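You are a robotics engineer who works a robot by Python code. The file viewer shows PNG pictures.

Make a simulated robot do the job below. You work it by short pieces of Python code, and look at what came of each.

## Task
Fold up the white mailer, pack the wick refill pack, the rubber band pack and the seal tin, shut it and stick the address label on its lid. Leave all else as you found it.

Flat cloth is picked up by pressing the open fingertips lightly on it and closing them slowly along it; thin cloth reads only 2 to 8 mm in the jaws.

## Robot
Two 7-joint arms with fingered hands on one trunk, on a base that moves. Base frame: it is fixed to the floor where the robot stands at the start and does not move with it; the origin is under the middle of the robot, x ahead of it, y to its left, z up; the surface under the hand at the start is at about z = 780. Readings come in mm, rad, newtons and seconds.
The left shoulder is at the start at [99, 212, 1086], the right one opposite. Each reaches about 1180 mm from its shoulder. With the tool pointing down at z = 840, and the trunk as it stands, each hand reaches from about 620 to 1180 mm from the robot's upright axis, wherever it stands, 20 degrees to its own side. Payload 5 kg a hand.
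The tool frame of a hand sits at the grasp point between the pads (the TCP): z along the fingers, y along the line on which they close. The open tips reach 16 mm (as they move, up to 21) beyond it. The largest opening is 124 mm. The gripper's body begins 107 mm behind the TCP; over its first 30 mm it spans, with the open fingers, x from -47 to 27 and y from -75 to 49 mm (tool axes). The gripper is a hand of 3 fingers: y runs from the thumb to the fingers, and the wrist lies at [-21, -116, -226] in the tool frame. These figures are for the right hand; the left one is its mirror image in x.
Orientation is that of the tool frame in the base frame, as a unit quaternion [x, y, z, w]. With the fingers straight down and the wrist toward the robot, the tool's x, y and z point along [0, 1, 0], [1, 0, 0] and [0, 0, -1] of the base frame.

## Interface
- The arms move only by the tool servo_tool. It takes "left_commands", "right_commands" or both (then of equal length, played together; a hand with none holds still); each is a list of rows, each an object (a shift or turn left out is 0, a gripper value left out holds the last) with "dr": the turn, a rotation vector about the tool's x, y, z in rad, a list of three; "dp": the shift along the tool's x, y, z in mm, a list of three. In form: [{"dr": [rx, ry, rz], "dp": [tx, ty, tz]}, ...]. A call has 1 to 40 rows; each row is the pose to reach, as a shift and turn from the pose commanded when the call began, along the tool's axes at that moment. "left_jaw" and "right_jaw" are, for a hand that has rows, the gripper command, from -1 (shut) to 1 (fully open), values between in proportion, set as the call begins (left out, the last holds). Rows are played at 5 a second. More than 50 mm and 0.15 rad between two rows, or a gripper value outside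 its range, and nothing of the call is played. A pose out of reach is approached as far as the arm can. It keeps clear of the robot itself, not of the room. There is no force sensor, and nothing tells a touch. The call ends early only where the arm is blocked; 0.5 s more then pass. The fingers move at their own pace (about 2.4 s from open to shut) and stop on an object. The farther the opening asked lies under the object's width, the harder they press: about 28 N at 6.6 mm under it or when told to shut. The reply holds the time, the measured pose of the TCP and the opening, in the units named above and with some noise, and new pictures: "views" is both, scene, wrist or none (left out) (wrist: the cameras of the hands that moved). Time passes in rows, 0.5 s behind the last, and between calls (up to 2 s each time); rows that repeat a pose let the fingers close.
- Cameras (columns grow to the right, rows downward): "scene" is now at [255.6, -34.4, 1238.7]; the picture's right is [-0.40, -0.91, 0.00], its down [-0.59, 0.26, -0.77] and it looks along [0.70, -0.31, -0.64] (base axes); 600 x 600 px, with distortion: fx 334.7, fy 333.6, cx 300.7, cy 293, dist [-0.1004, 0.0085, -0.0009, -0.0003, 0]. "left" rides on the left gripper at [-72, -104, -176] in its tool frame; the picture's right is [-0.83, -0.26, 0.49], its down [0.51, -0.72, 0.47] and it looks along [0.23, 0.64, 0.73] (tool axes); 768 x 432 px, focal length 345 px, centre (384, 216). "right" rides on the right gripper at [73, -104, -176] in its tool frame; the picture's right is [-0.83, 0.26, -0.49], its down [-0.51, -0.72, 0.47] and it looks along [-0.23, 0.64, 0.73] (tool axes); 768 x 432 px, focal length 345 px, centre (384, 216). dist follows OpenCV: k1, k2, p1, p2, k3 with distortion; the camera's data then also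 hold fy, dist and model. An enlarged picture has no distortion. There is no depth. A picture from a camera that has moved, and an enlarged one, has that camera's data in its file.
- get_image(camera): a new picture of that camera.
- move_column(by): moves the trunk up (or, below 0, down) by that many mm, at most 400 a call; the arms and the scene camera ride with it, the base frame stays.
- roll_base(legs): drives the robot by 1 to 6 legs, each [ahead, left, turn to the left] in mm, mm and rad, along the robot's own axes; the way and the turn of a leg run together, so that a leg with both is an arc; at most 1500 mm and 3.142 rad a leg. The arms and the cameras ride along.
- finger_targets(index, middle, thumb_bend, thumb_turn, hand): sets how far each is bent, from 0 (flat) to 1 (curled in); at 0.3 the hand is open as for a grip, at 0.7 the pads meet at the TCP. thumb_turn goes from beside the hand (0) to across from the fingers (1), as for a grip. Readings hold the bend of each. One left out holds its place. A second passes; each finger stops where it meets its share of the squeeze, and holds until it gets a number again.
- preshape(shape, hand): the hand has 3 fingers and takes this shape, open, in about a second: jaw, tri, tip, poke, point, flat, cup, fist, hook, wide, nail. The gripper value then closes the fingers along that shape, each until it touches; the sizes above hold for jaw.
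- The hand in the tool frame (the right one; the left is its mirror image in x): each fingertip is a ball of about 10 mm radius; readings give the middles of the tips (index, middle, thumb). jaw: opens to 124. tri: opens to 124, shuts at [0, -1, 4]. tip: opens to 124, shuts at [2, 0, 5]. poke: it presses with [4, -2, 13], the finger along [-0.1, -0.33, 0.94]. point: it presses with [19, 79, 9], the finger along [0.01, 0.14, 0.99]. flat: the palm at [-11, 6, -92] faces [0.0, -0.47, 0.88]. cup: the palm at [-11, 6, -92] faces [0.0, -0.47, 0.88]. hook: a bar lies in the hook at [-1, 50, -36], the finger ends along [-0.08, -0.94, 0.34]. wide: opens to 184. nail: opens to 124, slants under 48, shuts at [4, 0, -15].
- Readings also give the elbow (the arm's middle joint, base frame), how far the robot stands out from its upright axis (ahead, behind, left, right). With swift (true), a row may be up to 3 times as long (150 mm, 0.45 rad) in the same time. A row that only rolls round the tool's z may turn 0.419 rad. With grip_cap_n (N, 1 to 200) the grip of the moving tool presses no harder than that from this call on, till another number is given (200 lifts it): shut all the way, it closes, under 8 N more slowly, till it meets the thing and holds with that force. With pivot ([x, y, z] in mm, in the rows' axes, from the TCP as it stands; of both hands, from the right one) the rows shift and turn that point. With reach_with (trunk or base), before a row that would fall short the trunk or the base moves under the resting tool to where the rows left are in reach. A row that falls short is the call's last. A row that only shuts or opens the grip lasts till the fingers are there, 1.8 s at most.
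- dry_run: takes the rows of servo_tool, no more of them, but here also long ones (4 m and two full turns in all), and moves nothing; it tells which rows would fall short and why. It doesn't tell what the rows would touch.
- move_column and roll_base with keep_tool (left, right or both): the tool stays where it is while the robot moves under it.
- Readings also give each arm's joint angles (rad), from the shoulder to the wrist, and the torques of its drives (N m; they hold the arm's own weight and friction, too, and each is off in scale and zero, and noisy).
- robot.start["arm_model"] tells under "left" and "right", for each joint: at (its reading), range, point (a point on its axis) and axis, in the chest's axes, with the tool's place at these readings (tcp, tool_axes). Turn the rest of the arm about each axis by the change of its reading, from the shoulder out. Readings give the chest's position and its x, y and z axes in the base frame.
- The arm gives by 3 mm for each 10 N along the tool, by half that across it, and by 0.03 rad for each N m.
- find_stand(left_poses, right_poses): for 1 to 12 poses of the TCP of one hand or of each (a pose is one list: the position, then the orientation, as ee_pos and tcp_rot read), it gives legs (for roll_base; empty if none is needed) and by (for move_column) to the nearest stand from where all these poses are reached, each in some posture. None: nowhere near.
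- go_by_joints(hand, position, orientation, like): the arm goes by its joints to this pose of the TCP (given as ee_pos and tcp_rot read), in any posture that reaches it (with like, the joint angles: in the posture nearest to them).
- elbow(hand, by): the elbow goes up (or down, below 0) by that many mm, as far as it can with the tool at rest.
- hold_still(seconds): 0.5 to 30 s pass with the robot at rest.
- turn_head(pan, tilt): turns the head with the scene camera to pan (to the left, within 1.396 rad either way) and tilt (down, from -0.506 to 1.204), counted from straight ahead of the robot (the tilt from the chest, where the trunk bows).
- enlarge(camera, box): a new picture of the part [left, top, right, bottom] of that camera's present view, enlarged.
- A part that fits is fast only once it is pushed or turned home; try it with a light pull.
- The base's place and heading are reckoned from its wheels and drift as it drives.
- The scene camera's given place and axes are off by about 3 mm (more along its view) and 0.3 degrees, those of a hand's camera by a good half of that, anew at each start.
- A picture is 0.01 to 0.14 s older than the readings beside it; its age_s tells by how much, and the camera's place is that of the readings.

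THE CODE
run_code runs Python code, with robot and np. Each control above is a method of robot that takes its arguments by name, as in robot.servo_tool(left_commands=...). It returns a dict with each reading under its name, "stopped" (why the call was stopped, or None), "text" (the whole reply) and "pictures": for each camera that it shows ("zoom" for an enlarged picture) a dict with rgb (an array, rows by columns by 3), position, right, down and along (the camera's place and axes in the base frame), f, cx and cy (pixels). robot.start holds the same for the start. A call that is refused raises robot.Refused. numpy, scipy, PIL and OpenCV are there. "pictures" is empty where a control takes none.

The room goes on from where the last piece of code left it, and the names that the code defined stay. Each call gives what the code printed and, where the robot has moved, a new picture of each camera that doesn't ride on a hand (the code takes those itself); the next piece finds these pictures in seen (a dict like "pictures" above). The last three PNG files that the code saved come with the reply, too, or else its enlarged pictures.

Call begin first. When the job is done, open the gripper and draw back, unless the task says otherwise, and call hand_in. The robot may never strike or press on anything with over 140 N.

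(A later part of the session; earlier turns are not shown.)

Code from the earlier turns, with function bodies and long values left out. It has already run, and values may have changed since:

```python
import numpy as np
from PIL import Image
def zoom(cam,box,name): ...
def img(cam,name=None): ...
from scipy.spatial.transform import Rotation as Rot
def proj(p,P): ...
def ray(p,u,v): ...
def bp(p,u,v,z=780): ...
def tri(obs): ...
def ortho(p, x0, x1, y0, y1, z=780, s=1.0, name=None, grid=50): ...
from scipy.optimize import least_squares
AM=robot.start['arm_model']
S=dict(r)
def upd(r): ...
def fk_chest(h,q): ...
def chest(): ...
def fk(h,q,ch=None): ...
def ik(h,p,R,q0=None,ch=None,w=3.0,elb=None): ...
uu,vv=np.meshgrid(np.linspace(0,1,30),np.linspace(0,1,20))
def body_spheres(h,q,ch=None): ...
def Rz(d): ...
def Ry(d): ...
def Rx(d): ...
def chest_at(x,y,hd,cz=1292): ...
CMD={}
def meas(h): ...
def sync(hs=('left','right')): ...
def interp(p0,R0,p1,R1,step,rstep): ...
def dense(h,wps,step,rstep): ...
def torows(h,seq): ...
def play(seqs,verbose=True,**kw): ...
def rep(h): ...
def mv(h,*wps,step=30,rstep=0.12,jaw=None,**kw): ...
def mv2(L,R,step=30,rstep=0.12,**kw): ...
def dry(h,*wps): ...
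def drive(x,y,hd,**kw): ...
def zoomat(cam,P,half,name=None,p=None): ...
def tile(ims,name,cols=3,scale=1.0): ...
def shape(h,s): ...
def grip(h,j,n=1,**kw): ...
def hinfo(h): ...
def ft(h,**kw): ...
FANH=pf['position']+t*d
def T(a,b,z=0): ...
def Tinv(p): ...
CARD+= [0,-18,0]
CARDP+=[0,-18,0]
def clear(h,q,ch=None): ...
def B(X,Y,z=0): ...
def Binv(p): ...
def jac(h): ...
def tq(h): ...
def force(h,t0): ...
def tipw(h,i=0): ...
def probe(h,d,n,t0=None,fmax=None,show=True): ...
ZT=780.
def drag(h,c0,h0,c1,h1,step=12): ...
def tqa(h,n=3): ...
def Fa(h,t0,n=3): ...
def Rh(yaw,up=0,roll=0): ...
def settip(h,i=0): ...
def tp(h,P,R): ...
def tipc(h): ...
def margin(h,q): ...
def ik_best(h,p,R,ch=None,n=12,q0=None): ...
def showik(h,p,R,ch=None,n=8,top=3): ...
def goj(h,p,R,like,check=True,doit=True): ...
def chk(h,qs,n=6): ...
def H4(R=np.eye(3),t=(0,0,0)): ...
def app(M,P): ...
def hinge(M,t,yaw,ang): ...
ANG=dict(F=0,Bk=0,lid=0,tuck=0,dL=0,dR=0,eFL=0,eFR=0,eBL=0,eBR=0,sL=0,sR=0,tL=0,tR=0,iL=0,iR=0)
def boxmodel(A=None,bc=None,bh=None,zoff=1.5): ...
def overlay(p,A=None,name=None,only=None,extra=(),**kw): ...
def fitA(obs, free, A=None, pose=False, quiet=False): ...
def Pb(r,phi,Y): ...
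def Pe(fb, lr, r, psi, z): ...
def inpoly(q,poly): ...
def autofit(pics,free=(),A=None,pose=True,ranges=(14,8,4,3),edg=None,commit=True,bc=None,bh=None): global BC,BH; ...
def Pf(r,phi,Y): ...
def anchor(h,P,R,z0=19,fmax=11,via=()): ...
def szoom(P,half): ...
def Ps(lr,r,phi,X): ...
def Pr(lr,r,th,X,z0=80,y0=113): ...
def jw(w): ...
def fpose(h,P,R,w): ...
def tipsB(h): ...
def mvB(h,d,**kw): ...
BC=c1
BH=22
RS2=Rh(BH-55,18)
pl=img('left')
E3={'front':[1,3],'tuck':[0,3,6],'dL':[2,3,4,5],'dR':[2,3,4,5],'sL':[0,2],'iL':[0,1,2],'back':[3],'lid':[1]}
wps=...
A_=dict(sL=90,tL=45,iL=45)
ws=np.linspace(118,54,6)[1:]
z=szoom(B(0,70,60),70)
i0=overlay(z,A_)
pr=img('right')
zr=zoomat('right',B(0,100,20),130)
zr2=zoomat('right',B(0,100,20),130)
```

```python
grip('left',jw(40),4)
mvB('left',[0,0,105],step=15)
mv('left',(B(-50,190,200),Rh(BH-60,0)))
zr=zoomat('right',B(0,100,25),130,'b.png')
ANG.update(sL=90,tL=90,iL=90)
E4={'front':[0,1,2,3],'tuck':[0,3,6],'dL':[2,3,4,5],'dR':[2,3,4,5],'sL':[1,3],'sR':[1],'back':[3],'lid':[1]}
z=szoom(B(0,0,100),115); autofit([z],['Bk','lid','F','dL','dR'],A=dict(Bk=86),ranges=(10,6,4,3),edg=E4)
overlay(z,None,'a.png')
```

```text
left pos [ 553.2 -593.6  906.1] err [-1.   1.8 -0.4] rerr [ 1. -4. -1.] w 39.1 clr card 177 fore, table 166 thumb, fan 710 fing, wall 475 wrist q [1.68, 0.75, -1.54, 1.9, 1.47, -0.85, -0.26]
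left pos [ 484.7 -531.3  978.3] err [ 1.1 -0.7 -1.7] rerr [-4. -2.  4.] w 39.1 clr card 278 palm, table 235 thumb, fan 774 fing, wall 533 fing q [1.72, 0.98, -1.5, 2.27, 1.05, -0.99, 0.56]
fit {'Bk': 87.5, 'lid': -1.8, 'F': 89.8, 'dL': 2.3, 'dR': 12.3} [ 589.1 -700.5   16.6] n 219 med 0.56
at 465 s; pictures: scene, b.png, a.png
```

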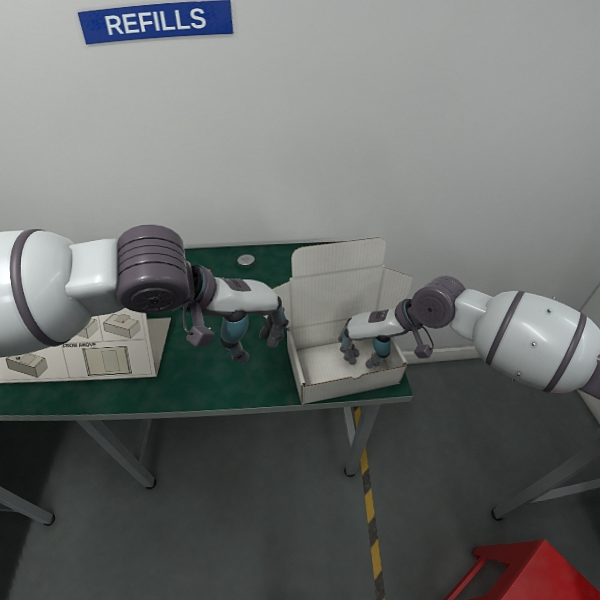

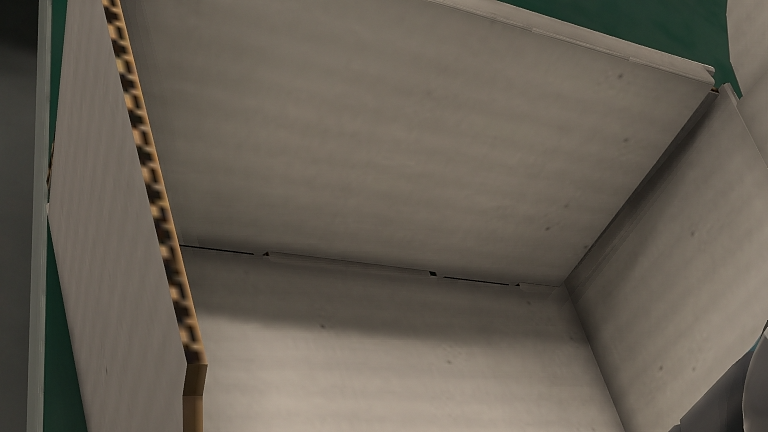

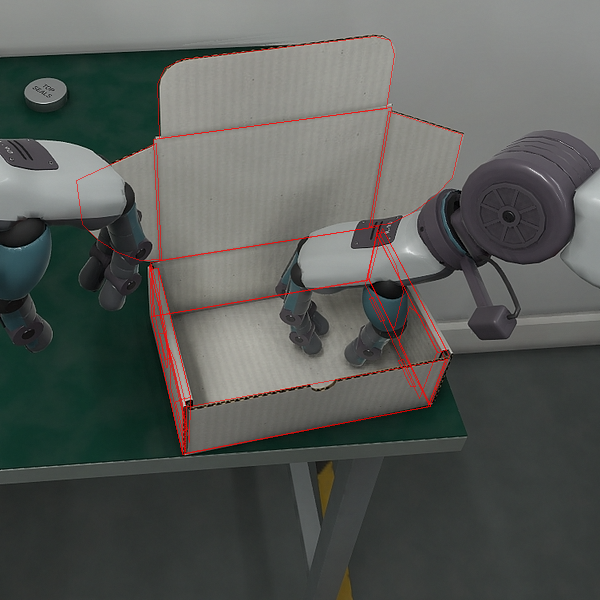

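```python
a1=zoomat('right',B(38,108,3),64); a2=zoomat('right',B(-30,108,3),64)
mv('right',CMD['right'][0]+[0,0,30],step=10,verbose=False)
mv('right',(B(-20,-70,140),Rh(BH+50)),(B(-60,-210,200),Rh(BH+50)))
mv('left',(B(-5,60,110),Rh(BH-80,0)))
a3=zoomat('left',B(38,-108,3),64); a4=zoomat('left',B(-38,-108,3),64)
tile([a1,a2,a3,a4],'a.png',2)
```

```text
right pos [ 591.1 -919.6  978.6] err [-0.3 -0.7 -1.4] rerr [1. 4. 0.] w 20.9 clr card 604 fing, table 236 thumb, fan 91 upper, wall 494 fing q [1.39, 1.24, -1.05, 1.9, 1.72, -1.03, -0.56]
left pos [ 568.  -642.7  890.4] err [0.8 1.7 0.4] rerr [-6.  1.  5.] w 39.1 clr card 185 fore, table 149 thumb, fan 673 fing, wall 478 palm q [1.69, 0.66, -1.58, 1.88, 1.25, -0.82, 0.08]
at 471 s; pictures: scene, a.png
```

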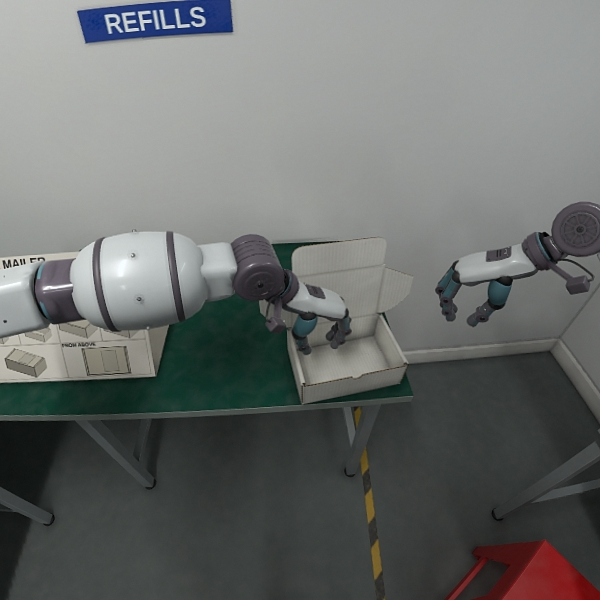

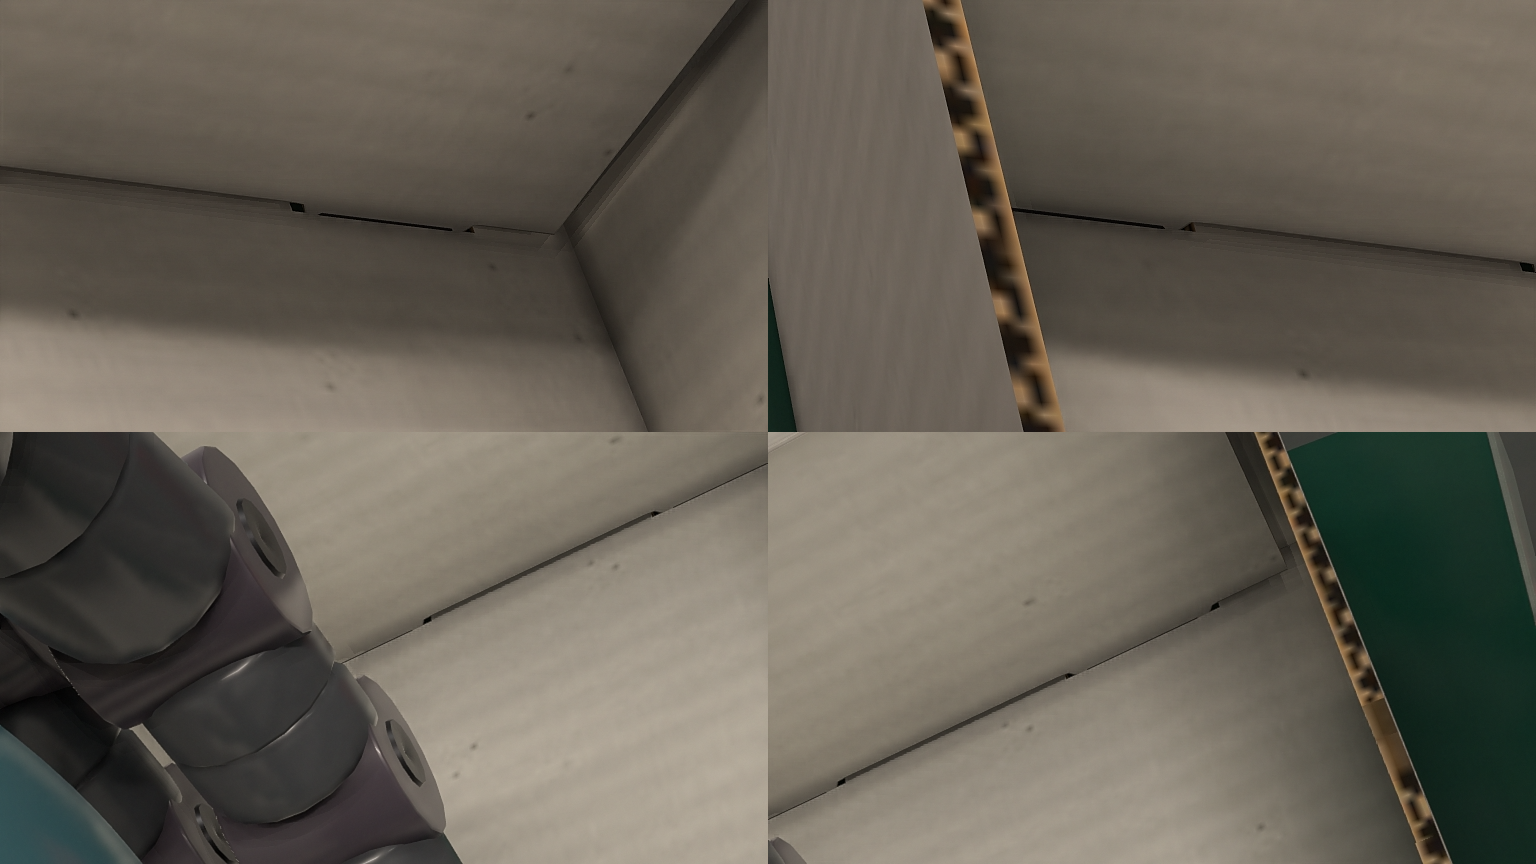

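```python
RG=Rh(BH-90,0)
mv('left',(B(-3,108,125),RG),(B(-3,108,47),RG),step=15)
grip('left',-1,6); print(S['left_gripper_width'],tipsB('left').ravel())
c1=T(125,150)*[1,1,0]
p,R=CMD['left']; Q=Rz(7-BH); q,e=ik('left',c1+Q@(p-BC),Q@R,w=1); print(clear('left',q))
drag('left',BC,BH,c1,7,step=10)
BC=c1; BH=7
grip('left',jw(40),4); mvB('left',[0,0,90],step=15)
mv('left',([480,-470,1120],Rh(-20)))
z=szoom(B(0,0,100),115); autofit([z],['Bk','lid','F'],ranges=(14,8,4,3),edg=E4)
overlay(z,None,'a.png')
mv('right',(B(-5,-60,130),Rh(BH+75,0)))
a1=zoomat('right',B(0,108,3),80,'b.png')
```

```text
left pos [ 556.8 -596.7  827.6] err [1.4 1.1 0.6] rerr [-6. -3.  6.] w 39.1 clr card 145 fore, table 83 thumb, fan 718 fing, wall 471 wrist q [1.61, 0.72, -1.61, 1.82, 1.44, -0.74, -0.32]
5.3 [-11.8 100.6  44.2  14.1 100.3  43.2  -2.5 124.5  44.6]
card 107 fore, table 85 thumb, fan 739 fing, wall 404 fore
left pos [ 607.  -580.6  829.2] err [0.3 2.2 2.2] rerr [-6.  2.  6.] w 5.4 clr card 106 fore, table 86 thumb, fan 742 fing, wall 401 fore q [1.61, 0.66, -1.54, 1.62, 1.7, -0.86, -0.74]
left pos [ 605.9 -580.7  916.2] err [-0.8  2.1 -0.8] rerr [-6. -2.  8.] w 40.0 clr card 136 fore, table 172 thumb, fan 734 fing, wall 403 fore q [1.71, 0.69, -1.52, 1.7, 1.74, -0.93, -0.65]
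left pos [ 480.1 -468.9 1121.5] err [0.1 1.1 1.5] rerr [-0. -3.  4.] w 40.0 clr card 283 fing, table 379 thumb, fan 856 cam, wall 516 fing q [2.02, 1.09, -1.45, 2.37, 1.2, -1.25, 0.92]
fit {'Bk': 87.0, 'lid': -1.2, 'F': 90.6} [ 617.8 -691.1    4.8] n 249 med 0.58
right pos [ 618.1 -752.4  909.9] err [ 0.3 -1.1 -0.1] rerr [ 2. -0. -3.] w 20.9 clr card 427 fing, table 166 thumb, fan 112 upper, wall 447 palm q [1.42, 0.9, -1.14, 1.78, 1.58, -1.06, -0.59]
at 486 s; pictures: scene, a.png, b.png
```

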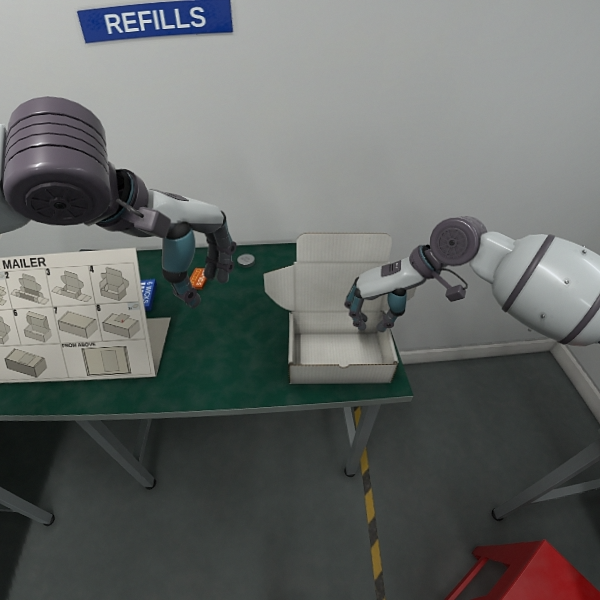

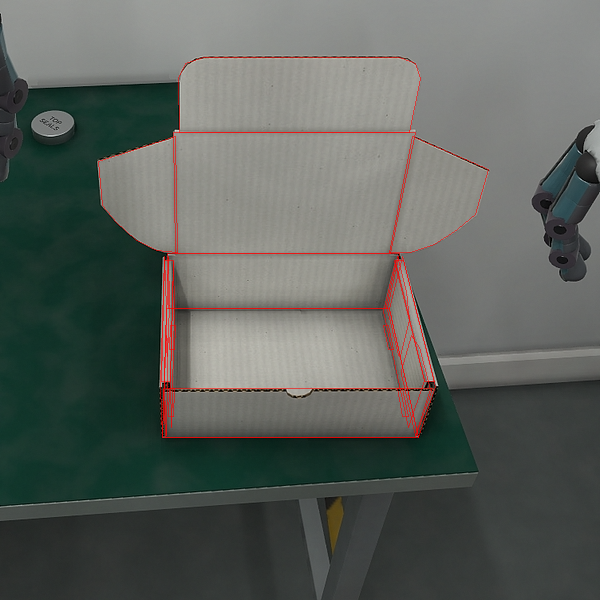

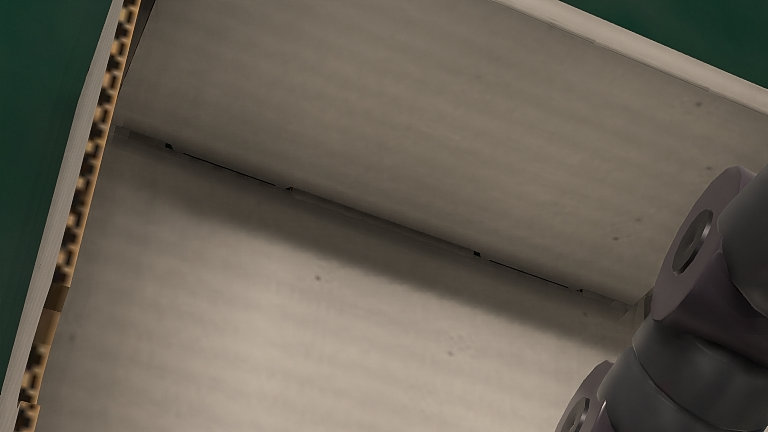

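```python
def boxpts():
    P,F=boxmodel(); out=[]
    for n in ('lid','tuck','dL','dR','front','back','sL','sR'):
        Q=P[n]; c=Q.mean(0)
        for i in range(len(Q)):
            for s in np.linspace(0,1,8,endpoint=False):
                e=Q[i]*(1-s)+Q[(i+1)%len(Q)]*s
                out+= [e,0.5*(e+c)]
    return np.array(out)
BOXP=boxpts()
def clr(h,q,ch=None):
    sp=body_spheres(h,q,ch)
    return dict(card=min((np.min(np.linalg.norm(CARDP-c,axis=1))-rr,n) for c,rr,n in sp),
      box=min((np.min(np.linalg.norm(BOXP-c,axis=1))-rr,n) for c,rr,n in sp),
      fan=min((np.linalg.norm(c-FANH)-rr-160,n) for c,rr,n in sp),
      wall=min((612-Tinv(c)[0]-rr,n) for c,rr,n in sp),
      table=min((c[2]-rr-ZT,n) for c,rr,n in sp))
def clear(h,q,ch=None): return ', '.join('%s %d %s'%(k,*v) for k,v in clr(h,q,ch).items())
mv('right',(B(-40,-60,200),Rh(BH+60)),([560,-760,1200],Rh(40)))
zi=szoom([880,-300,790],65); Image.fromarray(zi['rgb']).save('a.png')
tasks=[('wick',[784,-131,795],106),('band',[875,-263,795],100),('tin',[965,-390,795],90),('tin',[965,-390,795],60),('box',B(0,0,30),90)]
for st in [(70,-480,9),(80,-400,5),(60,-560,15),(80,-330,0)]:
  for cz in (1290,1370):
    ch=chest_at(*st,cz); print(st,cz)
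    for n,p,yaw in tasks:
        q,e=ik('right',np.array(p,float),Rh(yaw),q0=[1.5,0.6,-1.15,1.2,1.65,-1.3,-1.2],ch=ch,w=1)
        c=clr('right',q,ch); print('   ',n,yaw,'e%.0f'%e,'q4 %.2f'%q[3],'card %d box %d wall %d'%(c['card'][0],c['box'][0],c['wall'][0]),fk('right',q,ch)[0][3])
```

```text
right pos [ 558.9 -762.1 1199.1] err [-1.1 -2.1 -0.9] rerr [ 2. -1. -3.] w 20.9 clr card 517 fing, box 200 fing, fan 138 upper, wall 485 fing, table 402 upper q [1.77, 1.0, -0.99, 2.15, 1.39, -1.4, 0.49]
(70, -480, 9) 1290
    wick 106 e0 q4 0.97 card 75 box 38 wall 147 [ 581.7 -596.3 1064.8]
    band 100 e0 q4 0.93 card 197 box -29 wall 90 [ 594.  -673.  1073.2]
    tin 90 e0 q4 0.75 card 312 box -35 wall 38 [ 600.9 -712.8 1090.8]
    tin 60 e0 q4 1.08 card 260 box -42 wall 34 [ 579.2 -773.8 1064.5]
    box 90 e0 q4 2.02 card 359 box 21 wall 429 [  349.6 -1109.4  1180.4]
(70, -480, 9) 1370
    wick 106 e0 q4 0.68 card 57 box 83 wall 147 [ 543.8 -550.3 1130.9]
    band 100 e0 q4 0.62 card 180 box 16 wall 90 [ 564.7 -615.3 1140. ]
    tin 90 e2 q4 0.16 card 266 box 15 wall 39 [ 581.6 -591.7 1185.2]
    tin 60 e0 q4 0.83 card 260 box -38 wall 34 [ 562.6 -729.7 1131.3]
    box 90 e0 q4 1.87 card 359 box 21 wall 429 [  353.3 -1090.4  1220.5]
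(80, -400, 5) 1290
    wick 106 e0 q4 1.13 card 75 box 32 wall 147 [ 578.8 -595.6 1051.9]
    band 100 e0 q4 1.04 card 197 box -24 wall 90 [ 582.7 -661.6 1066. ]
    tin 90 e0 q4 0.81 card 302 box -27 wall 38 [ 588.3 -688.9 1087.1]
    tin 60 e0 q4 1.12 card 260 box -37 wall 34 [ 560.8 -748.6 1064.2]
    box 90 e0 q4 1.95 card 359 box 21 wall 429 [  305.5 -1053.1  1191.6]
(80, -400, 5) 1370
    wick 106 e0 q4 0.90 card 60 box 74 wall 147 [ 547.7 -559.5 1113.2]
    band 100 e0 q4 0.78 card 178 box 15 wall 90 [ 559.2 -612.9 1128.1]
    tin 90 e0 q4 0.37 card 267 box 2 wall 38 [ 577.7 -598.8 1164.4]
    tin 60 e0 q4 0.88 card 260 box -45 wall 34 [ 547.5 -705.4 1128.2]
    box 90 e0 q4 1.80 card 359 box 21 wall 429 [  312.4 -1034.8  1229.5]
(60, -560, 15) 1290
    wick 106 e0 q4 0.78 card 74 box 46 wall 147 [ 579.5 -592.1 1082.2]
    band 100 e0 q4 0.82 card 197 box -29 wall 90 [ 603.7 -681.3 1082.8]
    tin 90 e0 q4 0.70 card 321 box -40 wall 38 [ 614.3 -734.5 1095.5]
    tin 60 e0 q4 1.04 card 260 box -41 wall 34 [ 598.7 -796.5 1067. ]
    box 90 e0 q4 2.07 card 359 box 21 wall 429 [  404.6 -1155.4  1176.4]
(60, -560, 15) 1370
    wick 106 e0 q4 0.30 card 43 box 111 wall 147 [ 521.7 -510.7 1169.3]
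    band 100 e0 q4 0.40 card 177 box 28 wall 90 [ 564.3 -603.6 1160.4]
    tin 90 e7 q4 0.16 card 281 box 7 wall 45 [ 583.5 -625.8 1186.4]
    tin 60 e0 q4 0.77 card 260 box -33 wall 34 [ 578.7 -751.2 1136.2]
    box 90 e0 q4 1.92 card 359 box 21 wall 429 [  405.3 -1136.4  1217.3]
(80, -330, 0) 1290
    wick 106 e0 q4 1.18 card 68 box 40 wall 147 [ 557.1 -579.3 1048.5]
    band 100 e0 q4 1.03 card 184 box -4 wall 90 [ 558.9 -631.4 1066.6]
    tin 90 e0 q4 0.72 card 281 box -34 wall 38 [ 570.1 -639.  1093.6]
    tin 60 e0 q4 1.07 card 260 box -40 wall 34 [ 536.8 -707.6 1069.9]
    box 90 e0 q4 1.84 card 359 box 21 wall 429 [ 263.6 -993.5 1178.6]
(80, -330, 0) 1370
    wick 106 e0 q4 0.97 card 51 box 79 wall 147 [ 529.4 -543.5 1108.8]
    band 100 e0 q4 0.77 card 164 box 36 wall 90 [ 539.6 -580.3 1129. ]
    tin 90 e5 q4 0.16 card 232 box 33 wall 43 [ 568.4 -523.3 1186.2]
    tin 60 e0 q4 0.81 card 260 box -49 wall 34 [ 526.7 -658.3 1132.3]
    box 90 e0 q4 1.68 card 359 box 21 wall 429 [ 271.  -973.8 1217. ]
at 489 s; pictures: scene, a.png
```

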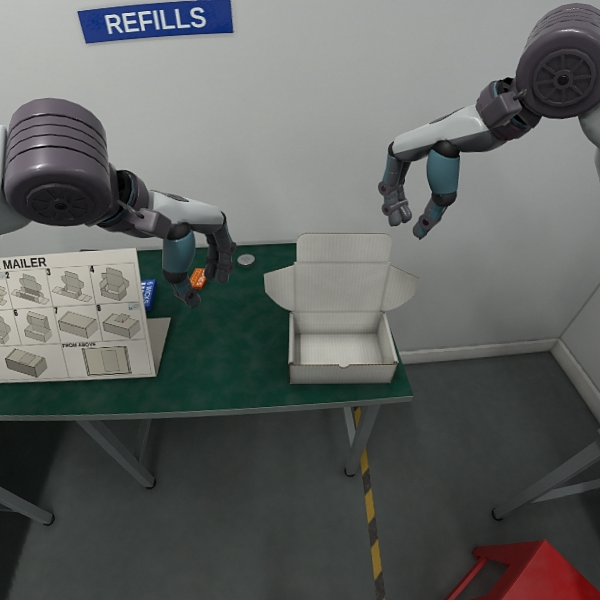

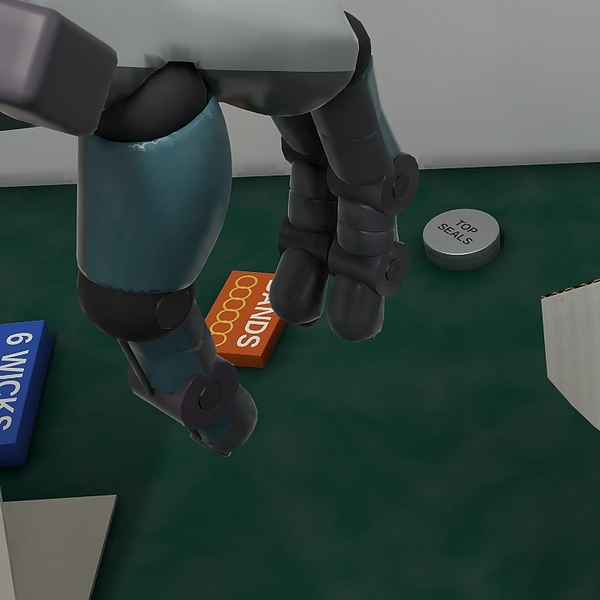

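```python
def ike(h,p,R,ez,q0=None,ch=None):
    q0=np.array(S[h+'_joint angles'] if q0 is None else q0); rg=np.array(AM[h]['range'])
    q0=np.clip(q0,rg[:,0]+1e-3,rg[:,1]-1e-3)
    def f(q):
        pts,t,Rq=fk(h,q,ch)
        return np.concatenate([t-p,300*Rot.from_matrix(Rq@R.T).as_rotvec(),0.3*(q-q0),[0.05*(pts[3][2]-ez)]])
    s=least_squares(f,q0,bounds=(rg[:,0],rg[:,1])); return s.x,np.linalg.norm(s.fun[:6])
tasks=[('wick',[784,-131,795],106),('band',[875,-263,795],100),('band',[875,-263,795],10),('tin',[965,-390,795],60),('tin',[965,-390,795],20),('box',B(0,0,30),90),('box',B(-15,0,30),5)]
for st in [(70,-480,9),(70,-420,9)]:
  for cz in (1290,):
    ch=chest_at(*st,cz); print(st,cz)
    for n,p,yaw in tasks:
        q,e=ike('right',np.array(p,float),Rh(yaw),1260,q0=[1.8,0.6,-1.7,1.2,1.3,-1.3,-1.0],ch=ch)
        c=clr('right',q,ch); print('   ',n,yaw,'e%.0f'%e,np.round(q,2),'card %d box %d wall %d'%(c['card'][0],c['box'][0],c['wall'][0]),fk('right',q,ch)[0][3])
```

```text
(70, -480, 9) 1290
    wick 106 e0 [ 2.  -0.1 -2.3  1.   2.9 -0.7 -1.4] card 79 box 132 wall 147 [ 621.5 -543.7 1256.7]
    band 100 e0 [ 2.   0.1 -2.3  0.9  2.9 -0.7 -1.5] card 197 box 57 wall 90 [ 638.4 -631.  1250.4]
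    band 10 e0 [ 2.   0.2 -2.2  1.4  0.9 -0.9  1.6] card 72 box 57 wall 88 [ 640.8 -655.9 1259.7]
    tin 60 e0 [ 2.   0.3 -2.3  1.1  2.4 -0.4 -0.6] card 260 box 24 wall 34 [ 637.8 -738.5 1259.4]
    tin 20 e0 [ 2.   0.4 -2.2  1.3  1.  -0.6  1.2] card 201 box 5 wall 20 [ 636.8 -745.9 1259.6]
    box 90 e0 [ 1.9  1.3 -2.1  2.   1.9 -0.6 -1.1] card 359 box 21 wall 429 [  393.3 -1099.5  1259.7]
    box 5 e0 [ 2.   1.3 -2.3  2.4  0.2 -1.1  1.7] card 365 box -7 wall 427 [  400.6 -1095.4  1259.4]
(70, -420, 9) 1290
    wick 106 e0 [ 2.   0.1 -2.2  1.1  2.7 -0.6 -1.3] card 79 box 128 wall 147 [ 636.5 -551.6 1259.3]
    band 100 e0 [ 2.   0.2 -2.3  1.   2.8 -0.7 -1.5] card 197 box 62 wall 90 [ 641.3 -626.  1259.2]
    band 10 e0 [ 2.   0.3 -2.1  1.5  0.8 -0.9  1.6] card 72 box 57 wall 88 [ 640.1 -655.6 1259.6]
    tin 60 e0 [ 2.   0.4 -2.2  1.1  2.4 -0.4 -0.7] card 260 box 21 wall 34 [ 629.1 -727.5 1259.4]
    tin 20 e0 [ 2.   0.5 -2.2  1.3  1.  -0.6  1.2] card 201 box 3 wall 20 [ 626.6 -737.8 1259.6]
    box 90 e0 [ 1.9  1.4 -2.1  2.   2.  -0.7 -1.2] card 359 box 21 wall 429 [  352.4 -1059.6  1259.6]
    box 5 e0 [ 2.   1.4 -2.3  2.4  0.3 -0.9  1.5] card 365 box -7 wall 427 [  326.8 -1069.8  1259.2]
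at 489 s; pictures: none, as the robot has not moved
```

```python
tasks=[('wick',[784,-131,795],106),('band',[875,-263,795],100),('tin',[965,-390,795],70),('tin',[965,-390,795],40),('tin',[965,-390,795],10),('box',B(0,0,30),90)]
for st in [(50,-330,5),(30,-220,0)]:
  for cz,ez in ((1290,1300),(1290,1330)):
    ch=chest_at(*st,cz); print(st,cz,ez)
    for n,p,yaw in tasks:
        q,e=ike('right',np.array(p,float),Rh(yaw),ez,q0=[1.8,0.6,-1.7,1.2,1.3,-1.3,-1.0],ch=ch)
        c=clr('right',q,ch); print('   ',n,yaw,'e%.0f'%e,np.round(q,2),'card %d box %d wall %d'%(c['card'][0],c['box'][0],c['wall'][0]),fk('right',q,ch)[0][3])
```

```text
(50, -330, 5) 1290 1300
    wick 106 e0 [ 2.   0.1 -2.3  1.1  2.9 -0.7 -1.5] card 75 box 153 wall 147 [ 607.3 -513.7 1279.4]
    band 100 e0 [ 2.   0.2 -2.3  1.   2.9 -0.8 -1.6] card 185 box 68 wall 91 [ 604.8 -582.6 1256.6]
    tin 70 e0 [ 2.   0.4 -2.3  0.9  2.9 -0.6 -1.3] card 281 box 17 wall 40 [ 593.5 -647.3 1250. ]
    tin 40 e0 [ 2.1  0.4 -2.5  1.2  2.3 -0.2 -0.3] card 223 box 23 wall 25 [ 592.6 -654.3 1299.3]
    tin 10 e0 [ 2.1  0.4 -2.4  1.3  1.1 -0.5  1.4] card 197 box 27 wall 20 [ 592.6 -654.3 1299.4]
    box 90 e0 [ 2.3  1.3 -2.5  1.8  2.4 -0.7 -1.6] card 359 box 21 wall 429 [ 324.4 -973.  1299.4]
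(50, -330, 5) 1290 1330
    wick 106 e0 [ 2.   0.1 -2.3  1.1  2.9 -0.7 -1.5] card 75 box 153 wall 147 [ 607.3 -513.7 1279.5]
    band 100 e0 [ 2.   0.2 -2.3  1.   2.9 -0.8 -1.6] card 185 box 68 wall 91 [ 604.8 -582.6 1256.8]
    tin 70 e0 [ 2.   0.4 -2.3  0.9  2.9 -0.6 -1.3] card 281 box 17 wall 40 [ 593.5 -647.4 1250.2]
    tin 40 e0 [ 2.1  0.3 -2.6  1.2  2.6 -0.2 -0.5] card 223 box 29 wall 25 [ 595.7 -638.4 1311.9]
    tin 10 e0 [ 2.1  0.3 -2.6  1.3  1.1 -0.4  1.5] card 197 box 43 wall 20 [ 597.9 -621.1 1327.5]
    box 90 e0 [ 2.3  1.3 -2.6  1.8  2.4 -0.7 -1.6] card 359 box 21 wall 429 [ 331.6 -969.2 1310.1]
(30, -220, 0) 1290 1300
    wick 106 e0 [ 2.   0.1 -2.3  1.1  2.9 -0.8 -1.6] card 60 box 161 wall 147 [ 567.4 -476.9 1277.8]
    band 100 e0 [ 1.9  0.2 -2.3  0.8  2.9 -1.  -1.7] card 155 box 84 wall 91 [ 559.5 -519.6 1239.6]
    tin 70 e0 [ 1.9  0.3 -2.2  0.6  2.9 -0.9 -1.4] card 240 box 11 wall 41 [ 547.2 -556.7 1209.3]
    tin 40 e0 [ 2.   0.4 -2.5  1.   2.9 -0.3 -0.9] card 223 box 23 wall 25 [ 545.5 -581.7 1280.3]
    tin 10 e0 [ 2.1  0.4 -2.5  1.2  1.4 -0.3  1. ] card 195 box 42 wall 20 [ 545.1 -581.8 1299.4]
    box 90 e0 [ 2.2  1.2 -2.4  1.6  2.5 -0.9 -1.8] card 359 box 21 wall 429 [ 288.5 -868.  1299.4]
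(30, -220, 0) 1290 1330
    wick 106 e0 [ 2.   0.1 -2.3  1.1  2.9 -0.8 -1.6] card 60 box 161 wall 147 [ 567.4 -476.9 1277.9]
    band 100 e0 [ 1.9  0.2 -2.3  0.8  2.9 -1.  -1.7] card 155 box 84 wall 91 [ 559.5 -519.7 1239.7]
    tin 70 e1 [ 1.9  0.3 -2.2  0.6  2.9 -0.9 -1.4] card 240 box 11 wall 41 [ 547.2 -556.9 1209.6]
    tin 40 e0 [ 2.   0.4 -2.5  1.   2.9 -0.3 -0.9] card 223 box 23 wall 25 [ 545.5 -581.7 1280.5]
    tin 10 e0 [ 2.1  0.3 -2.6  1.2  1.4 -0.3  1.1] card 192 box 49 wall 20 [ 549.3 -566.3 1311.7]
    box 90 e0 [ 2.3  1.1 -2.6  1.6  2.6 -0.9 -1.9] card 359 box 21 wall 429 [ 301.1 -861.  1316.8]
at 489 s; pictures: none, as the robot has not moved
```

```python
for st in [(70,-500,9),(60,-620,9)]:
  for cz,ez in ((1290,1250),(1290,1300)):
    ch=chest_at(*st,cz); print(st,cz,ez)
    for n,p,yaw in [('tin',[965,-390,795],-40),('tin',[965,-390,795],0),('tin',[965,-390,795],25),('box',B(0,0,30),-60)]:
        q,e=ike('left',np.array(p,float),Rh(yaw),ez,q0=[1.8,0.6,-1.7,1.2,0.8,-1.0,0.8],ch=ch)
        c=clr('left',q,ch); print('   ',n,yaw,'e%.0f'%e,np.round(q,2),'card %d box %d wall %d'%(c['card'][0],c['box'][0],c['wall'][0]),fk('left',q,ch)[0][3])
```

```text
(70, -500, 9) 1290 1250
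    tin -40 e0 [ 1.9  0.2 -2.2  1.   2.2 -0.4 -0.3] card 38 box 171 wall 33 [ 550.1 -130.5 1249. ]
    tin 0 e0 [ 1.9  0.2 -2.2  1.2  1.  -0.7  1.3] card 28 box 149 wall 20 [ 551.4 -134.2 1249.8]
    tin 25 e0 [ 1.9  0.1 -2.2  1.1  1.  -0.9  1.7] card 45 box 138 wall 22 [ 562.4 -173.9 1249.8]
    box -60 e0 [ 1.9  0.1 -2.1  1.8  0.8 -0.6  1. ] card 124 box 25 wall 396 [ 566.3 -192.6 1249.9]
(70, -500, 9) 1290 1300
    tin -40 e0 [ 2.1  0.1 -2.5  1.   2.9 -0.3 -0.8] card 56 box 170 wall 33 [ 563.2 -173.2 1291.8]
    tin 0 e0 [ 2.1  0.1 -2.4  1.2  1.2 -0.5  1.4] card 52 box 149 wall 20 [ 563.8 -176.6 1299.6]
    tin 25 e0 [ 2.1  0.  -2.5  1.1  1.2 -0.8  1.8] card 78 box 138 wall 22 [ 571.3 -219.3 1299.6]
    box -60 e0 [ 2.1  0.  -2.2  1.8  0.7 -0.5  1.2] card 148 box 25 wall 396 [ 572.  -224.7 1299.8]
(60, -620, 9) 1290 1250
    tin -40 e0 [ 1.9  0.3 -2.3  0.9  2.6 -0.4 -0.8] card 30 box 170 wall 33 [ 522.2 -204.7 1248.5]
    tin 0 e0 [ 1.9  0.4 -2.2  1.2  1.1 -0.6  1.1] card 30 box 149 wall 20 [ 515.1 -189.6 1249.8]
    tin 25 e0 [ 1.9  0.3 -2.2  1.2  1.  -0.8  1.6] card 53 box 126 wall 22 [ 528.8 -220.  1249.8]
    box -60 e0 [ 1.9  0.3 -2.1  1.9  0.8 -0.6  0.8] card 137 box 25 wall 431 [ 518.8 -197.1 1249.9]
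(60, -620, 9) 1290 1300
    tin -40 e0 [ 2.   0.3 -2.5  0.9  2.9 -0.4 -1. ] card 43 box 170 wall 33 [ 531.2 -223.3 1269.1]
    tin 0 e0 [ 2.1  0.2 -2.5  1.2  1.2 -0.4  1.2] card 56 box 149 wall 20 [ 534.  -230.9 1299.6]
    tin 25 e0 [ 2.1  0.2 -2.5  1.2  1.2 -0.7  1.7] card 87 box 127 wall 22 [ 544.9 -262.7 1299.6]
    box -60 e0 [ 2.1  0.3 -2.2  1.9  0.7 -0.5  1.1] card 157 box 25 wall 428 [ 532.7 -227.6 1299.8]
at 489 s; pictures: none, as the robot has not moved
```

```python
mv('left',([520,-450,1260],Rh(-10)),jaw=1)
mv('right',([540,-800,1230],Rh(50)),jaw=1)
print(S['left_elbow'],S['right_elbow'])
drive(65,-500,9)
r=upd(robot.turn_head(pan=0,tilt=0.75)); rep('left'); rep('right')
ps=r['pictures']['scene']
```

```text
left pos [ 520.4 -448.3 1261. ] err [0.4 1.7 1. ] rerr [-5.  3.  3.] w 115.3 clr card 340 fing, box 298 fing, fan 900 cam, wall 469 fing, table 458 upper q [2.21, 1.0, -1.36, 2.18, 1.4, -1.45, 0.95]
right pos [ 540.2 -799.3 1229.4] err [ 0.2  0.7 -0.6] rerr [ 1.  2. -2.] w 109.9 clr card 563 fing, box 239 fing, fan 129 upper, wall 514 fing, table 414 upper q [1.78, 1.08, -0.93, 2.12, 1.59, -1.39, 0.24]
[209.6, -30.5, 1363.5] [283.9, -1246.8, 1259.5]
drive None [63.2, -502.2, 0.159]
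left pos [ 646.6 -249.  1260.2] err [0.  0.  0.1] rerr [0. 0. 0.] w 115.5 clr card 260 fing, box 397 fing, fan 1090 cam, wall 311 fing, table 457 upper q [2.21, 1.0, -1.36, 2.19, 1.4, -1.45, 0.95]
right pos [ 693.5 -599.  1229.1] err [ 0.   0.  -0.1] rerr [0. 0. 0.] w 122.1 clr card 389 fing, box 199 thumb, fan 291 upper, wall 332 fing, table 413 upper q [1.78, 1.08, -0.93, 2.12, 1.59, -1.39, 0.24]
at 498 s; pictures: scene
```

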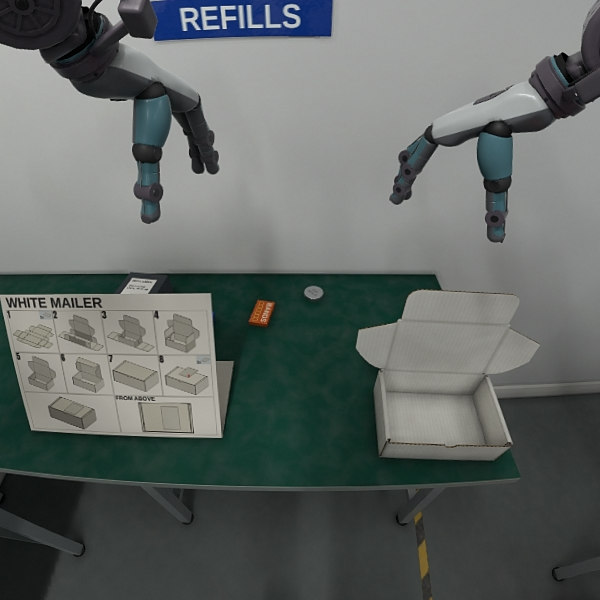

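```python
SOFF=Rz(4.5)@np.array([3,-4,0.])
z=szoom(B(0,0,100),120); autofit([z],['Bk','lid','F'],ranges=(20,12,6,4,3),edg=E4); i0=overlay(z)
ps=img('scene'); ps['position']=ps['position']+SOFF
print('corners',bp(ps,521,479,780),bp(ps,436,275,780),bp(ps,0,469,780),bp(ps,222,438,780),bp(ps,31,431,780),bp(ps,233,361,781))
print('card top px',proj(ps,CARD[2]),proj(ps,CARD[3]))
mv('left',([640,-60,1270],Rh(0)))
mv('right',([740,-380,1230],Rh(70)))
pl=img('left'); pr=img('right')
tile([pl,pr],'b.png',2); i0.save('a.png')
```

```text
fit {'Bk': 87.3, 'lid': -1.5, 'F': 89.0} [ 616.7 -691.5    4.1] n 248 med 0.59
corners [ 519.5 -861.9  780. ] [1124.7 -766.5  780. ] [357.  161.7 780. ] [ 520.9 -268.3  780. ] [447.2 148.7 780. ] [ 708.8 -234.4  781. ]
card top px [205.  297.8] [ -3.9 296.7]
left pos [ 639.7  -60.  1269.6] err [-0.3  0.  -0.4] rerr [-1.  1. -3.] w 115.5 clr card 269 thumb, box 552 fing, fan 1193 upper, wall 286 fing, table 449 upper q [2.14, 1.28, -1.29, 2.06, 1.45, -1.42, 0.63]
right pos [ 740.2 -378.7 1229.2] err [ 0.2  1.3 -0.8] rerr [-7. -3. -1.] w 122.1 clr card 261 fing, box 176 upper, fan 501 upper, wall 259 fing, table 411 upper q [1.86, 0.6, -1.05, 1.83, 1.5, -1.4, 0.13]
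at 507 s; pictures: scene, b.png, a.png
```

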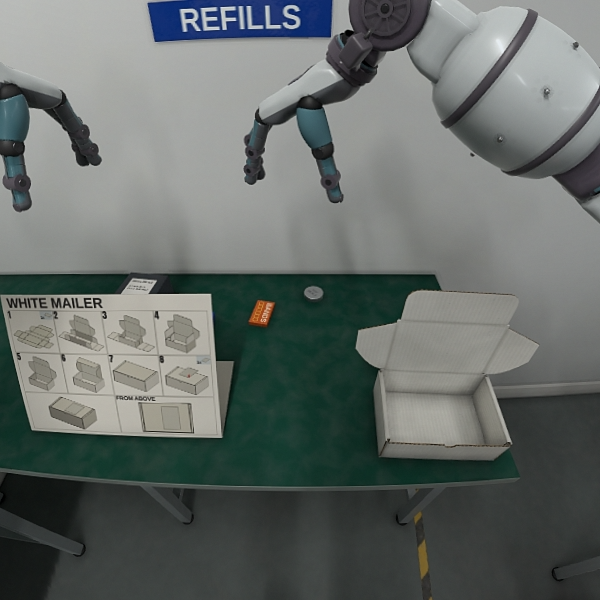

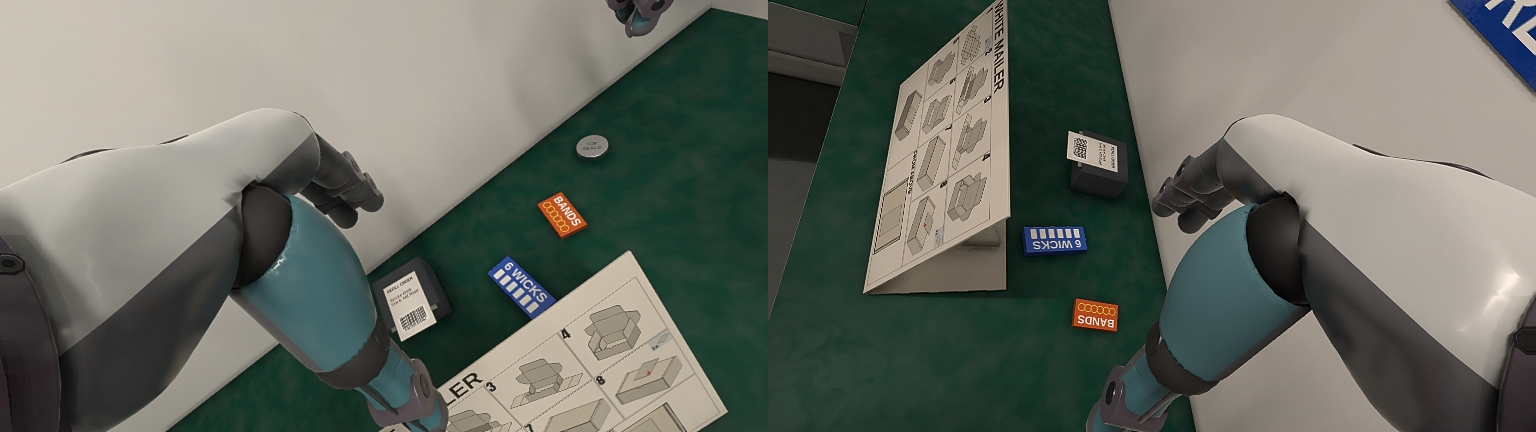

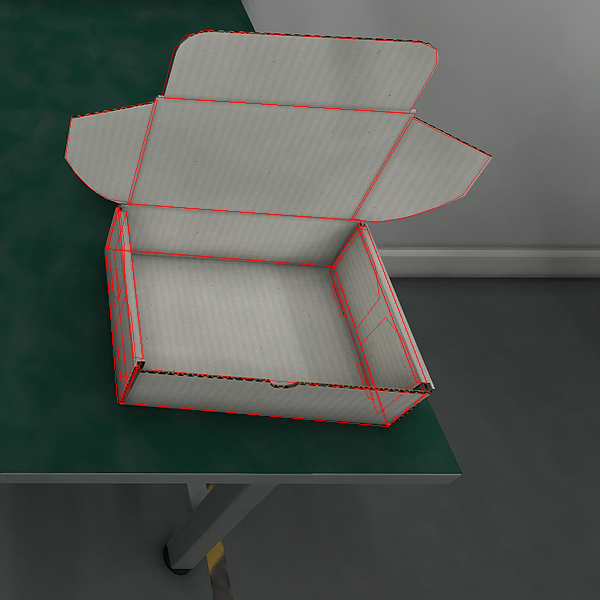

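```python
print('card TR',tri([(ps,213,293),(pl,629,251),(pr,241,217)]),'BR',tri([(ps,222,438),(pl,727,412),(pr,96,292)]))
zr=zoom('right',[230,200,430,350],'a.png'); zl=zoom('left',[460,120,660,330],'b.png'); zlab=zoom('right',[270,115,400,205],'c.png')
```

```text
card TR (array([ 670.6, -244.5, 1043.3]), array([2.9, 2.5, 3.1])) BR (array([ 520.8, -268.6,  783.8]), array([1.4, 2.8, 2.1]))
at 510 s; pictures: a.png, b.png, c.png
```

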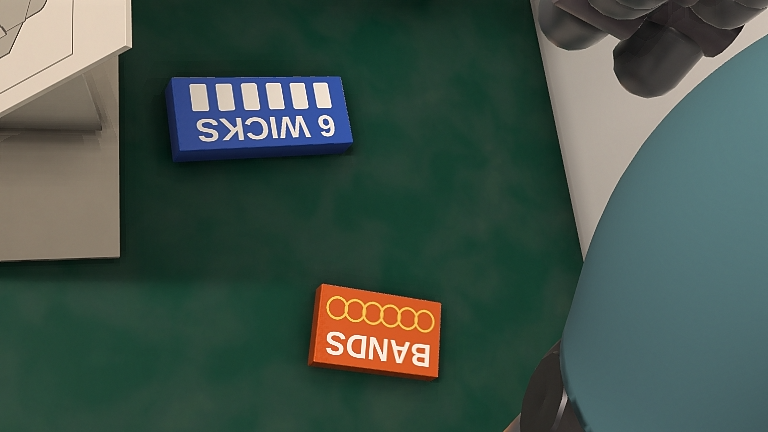

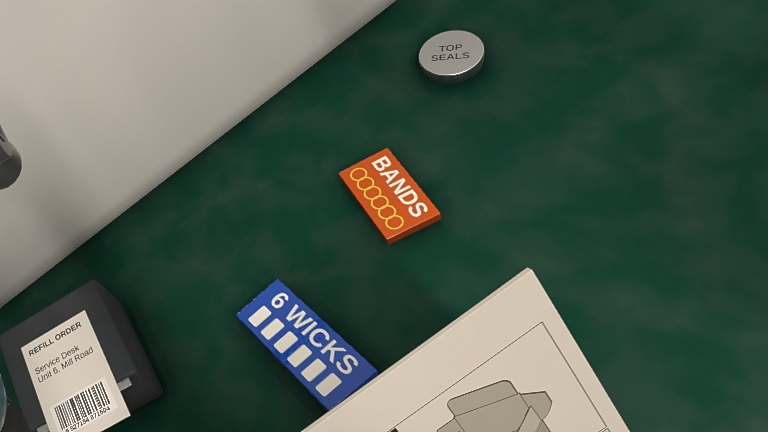

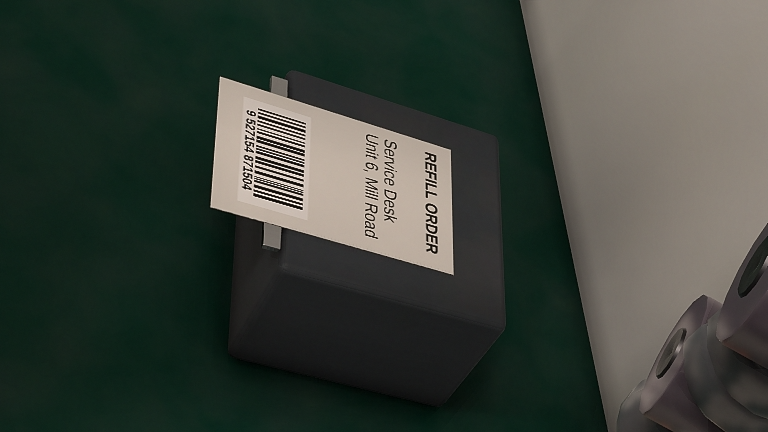

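```python
for n,a,b in [('w far-left',(342,76),(237,313)),('w far-right',(353,143),(279,279)),('b far-left',(441,302),(339,173)),('b far-right',(438,377),(387,148)),('b near-left',(322,284),(388,238)),('b near-right',(314,362),(441,214))]:
    print(n,tri([(zr,*a),(zl,*b)]))
for zz in (796,800):
    W=np.array([bp(zr,*a,zz) for a in [(171,77),(342,76),(353,143),(179,151)]]); print(W,W.mean(0),np.degrees(np.arctan2(*(W[1]+W[2]-W[0]-W[3])[1::-1])),np.linalg.norm(W[1]-W[0]),np.linalg.norm(W[2]-W[1]))
print('wick bottom near-right',bp(zr,173,162,780),'band',bp(zr,308,367,780))
Bd=np.array([bp(zr,*a,794) for a in [(322,284),(441,302),(438,377),(314,362)]]); print(Bd,Bd.mean(0),np.degrees(np.arctan2(*(Bd[1]+Bd[2]-Bd[0]-Bd[3])[1::-1])))
print('tin',tri([(zl,451,53),(ps,314,291)]),bp(zl,451,53,797))
for n,a,b in [('far-left',(451,149),(21,344)),('far-right',(454,275),(85,309)),('near-right',(210,208),(131,416))]:
    print('label',n,tri([(zlab,*a),(zl,*b)]))
```

```text
w far-left (array([830.6, -90.9, 807.7]), array([1.5, 1.5]))
w far-right (array([ 843.1, -139.9,  803.7]), array([1.3, 1.3]))
b far-left (array([ 915.6, -241.8,  795.7]), array([1.4, 1.4]))
b far-right (array([ 915.6, -291.1,  792.9]), array([1.5, 1.5]))
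b near-left (array([ 831.4, -240.1,  797.1]), array([1.9, 1.9]))
b near-right (array([ 831.1, -288.7,  792.2]), array([1.3, 1.3]))
[[ 716.4 -114.3  796. ]
 [ 832.8  -84.7  796. ]
 [ 844.4 -136.5  796. ]
 [ 729.1 -165.9  796. ]] [ 780.7 -125.3  796. ] 14.293832168136168 120.1798343829047 53.093887627775075
[[ 715.8 -116.5  800. ]
 [ 831.5  -87.1  800. ]
 [ 843.1 -138.5  800. ]
 [ 728.4 -167.8  800. ]] [ 779.7 -127.5  800. ] 14.293832168136143 119.39370300509337 52.746585010422436
wick bottom near-right [ 728.9 -166.8  780. ] band [ 829.9 -289.3  780. ]
[[ 830.4 -239.8  794. ]
 [ 914.9 -241.7  794. ]
 [ 913.4 -291.9  794. ]
 [ 829.1 -289.6  794. ]] [ 872.  -265.8  794. ] -1.431961360860477
tin (array([ 978. , -395.6,  789.9]), array([0.3, 0.3])) [ 972.9 -392.5  797. ]
label far-left (array([877.4, 102.1, 867.6]), array([2.8, 2.8]))
label far-right (array([881.2,  30.2, 862.4]), array([1.6, 1.6]))
label near-right (array([767.9,  27.6, 859.7]), array([1.4, 1.4]))
at 510 s; pictures: none, as the robot has not moved
```

```python
CARD=np.array([[447,149,780],[521,-269,780],[672,-245,1045],[606,172,1045]],float)
def setcard(C):
    global CARDP
    CARDP=(((1-uu)*(1-vv))[...,None]*C[0]+(uu*(1-vv))[...,None]*C[1]+(uu*vv)[...,None]*C[2]+((1-uu)*vv)[...,None]*C[3]).reshape(-1,3)
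setcard(CARD); TC=np.array([520,-862,0.]); TH=9.0; BOXP=boxpts()
def gmv(h,*wps,chunk=70,rchunk=0.3,lim=dict(card=35,box=25,wall=5,fan=20),step=25,rstep=0.1,**kw):
    for w in dense(h,wps,chunk,rchunk):
        q,e=ik(h,*w,w=1); c=clr(h,q); c0=clr(h,S[h+'_joint angles'])
        bad=[k for k in lim if c[k][0]<lim[k] and c[k][0]<c0[k][0]]
        if bad or e>3:
            print('HALT before',w[0],bad,'e%.0f'%e,clear(h,q)); rep(h); print(S[h+'_elbow']); return False
        mv(h,w,step=step,rstep=rstep,verbose=False,**kw)
    rep(h); print('elbow',S[h+'_elbow']); return True
def elb(h,by):
    r=upd(robot.elbow(hand=h,by=by)); print('elbow',r['stopped'],S[h+'_elbow'],np.round(S[h+'_joint angles'],2).tolist()); rep(h)
mv('left',([560,60,1290],Rh(10)))
elb('right',120)
WK=np.array([780,-127,0.]); RW=Rh(104.3)
gmv('right',([800,-250,1150],Rh(95)),([790,-135,1060],RW),jaw=jw(84))
pr=img('right','a.png')
```

```text
left pos [ 561.3   58.9 1287.3] err [ 1.3 -1.1 -2.7] rerr [ 3. -5. -3.] w 115.5 clr card 282 fing, box 672 fing, fan 1199 upper, wall 348 fing, table 442 upper q [2.17, 1.52, -1.25, 2.06, 1.48, -1.48, 0.55]
elbow None [588.2, -910.6, 1368.7] [2.16, 0.68, -1.46, 1.83, 1.7, -1.11, 0.12]
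right pos [ 741.5 -379.4 1229.1] err [ 1.5  0.6 -0.9] rerr [-2.  0. -1.] w 122.1 clr card 253 fing, box 253 thumb, fan 505 upper, wall 258 fing, table 463 upper q [2.16, 0.68, -1.46, 1.83, 1.7, -1.11, 0.12]
right pos [ 792.5 -134.  1059.6] err [ 2.5  1.  -0.4] rerr [ 2. -4. -7.] w 83.6 clr card 128 fing, box 133 upper, fan 634 upper, wall 142 fore, table 318 thumb q [1.9, 0.09, -1.44, 1.11, 1.87, -1.14, -0.73]
elbow [635.9, -631.8, 1255.1]
at 524 s; pictures: scene, a.png
```

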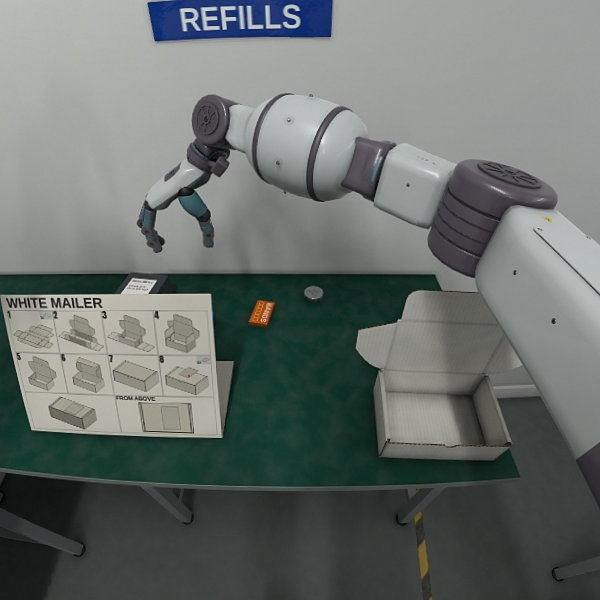

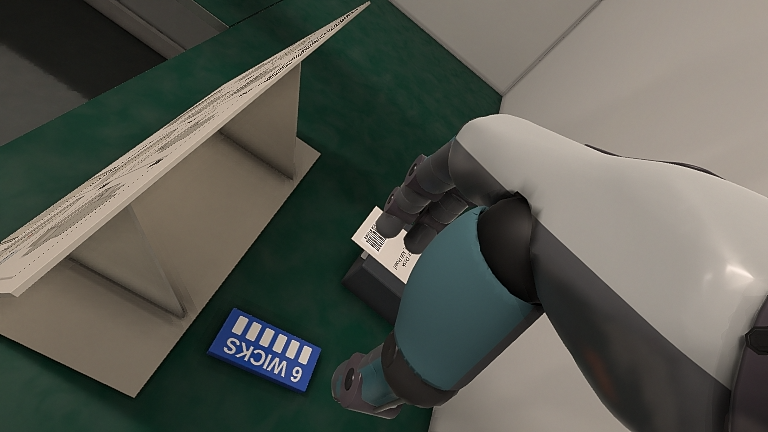

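```python
W=np.array([bp(pr,*a,799) for a in [(234,307),(321,347),(305,386),(208,350)]]); print(W,W.mean(0))
elb('right',40)
gmv('right',([786,-126,880],RW))
pr=img('right'); 
wc=[WK+Rz(14.3)@[sx*60,sy*26.5,799] for sx in(-1,1) for sy in(-1,1)]
overlay(pr,None,'a.png',only=['zz'],extra=wc)
```

```text
[[ 716.5 -116.1  799. ]
 [ 829.9  -85.8  799. ]
 [ 840.7 -132.5  799. ]
 [ 729.2 -166.9  799. ]] [ 779.1 -125.3  799. ]
elbow None [636.3, -633.5, 1293.1] [1.98, 0.1, -1.6, 1.11, 2.03, -1.05, -0.77]
right pos [ 793.  -132.5 1060.3] err [3.  2.5 0.3] rerr [ 2. -4. -5.] w 83.6 clr card 127 fing, box 166 upper, fan 638 upper, wall 142 fore, table 317 thumb q [1.98, 0.1, -1.6, 1.11, 2.03, -1.05, -0.77]
right pos [ 788.9 -124.9  881.9] err [2.9 1.1 1.9] rerr [ 2. -4. -5.] w 83.6 clr card 42 cam, box 75 fore, fan 636 upper, wall 144 fore, table 139 thumb q [1.79, 0.05, -1.68, 1.01, 1.97, -0.91, -0.89]
elbow [624.2, -608.8, 1194.4]
at 533 s; pictures: scene, a.png
```

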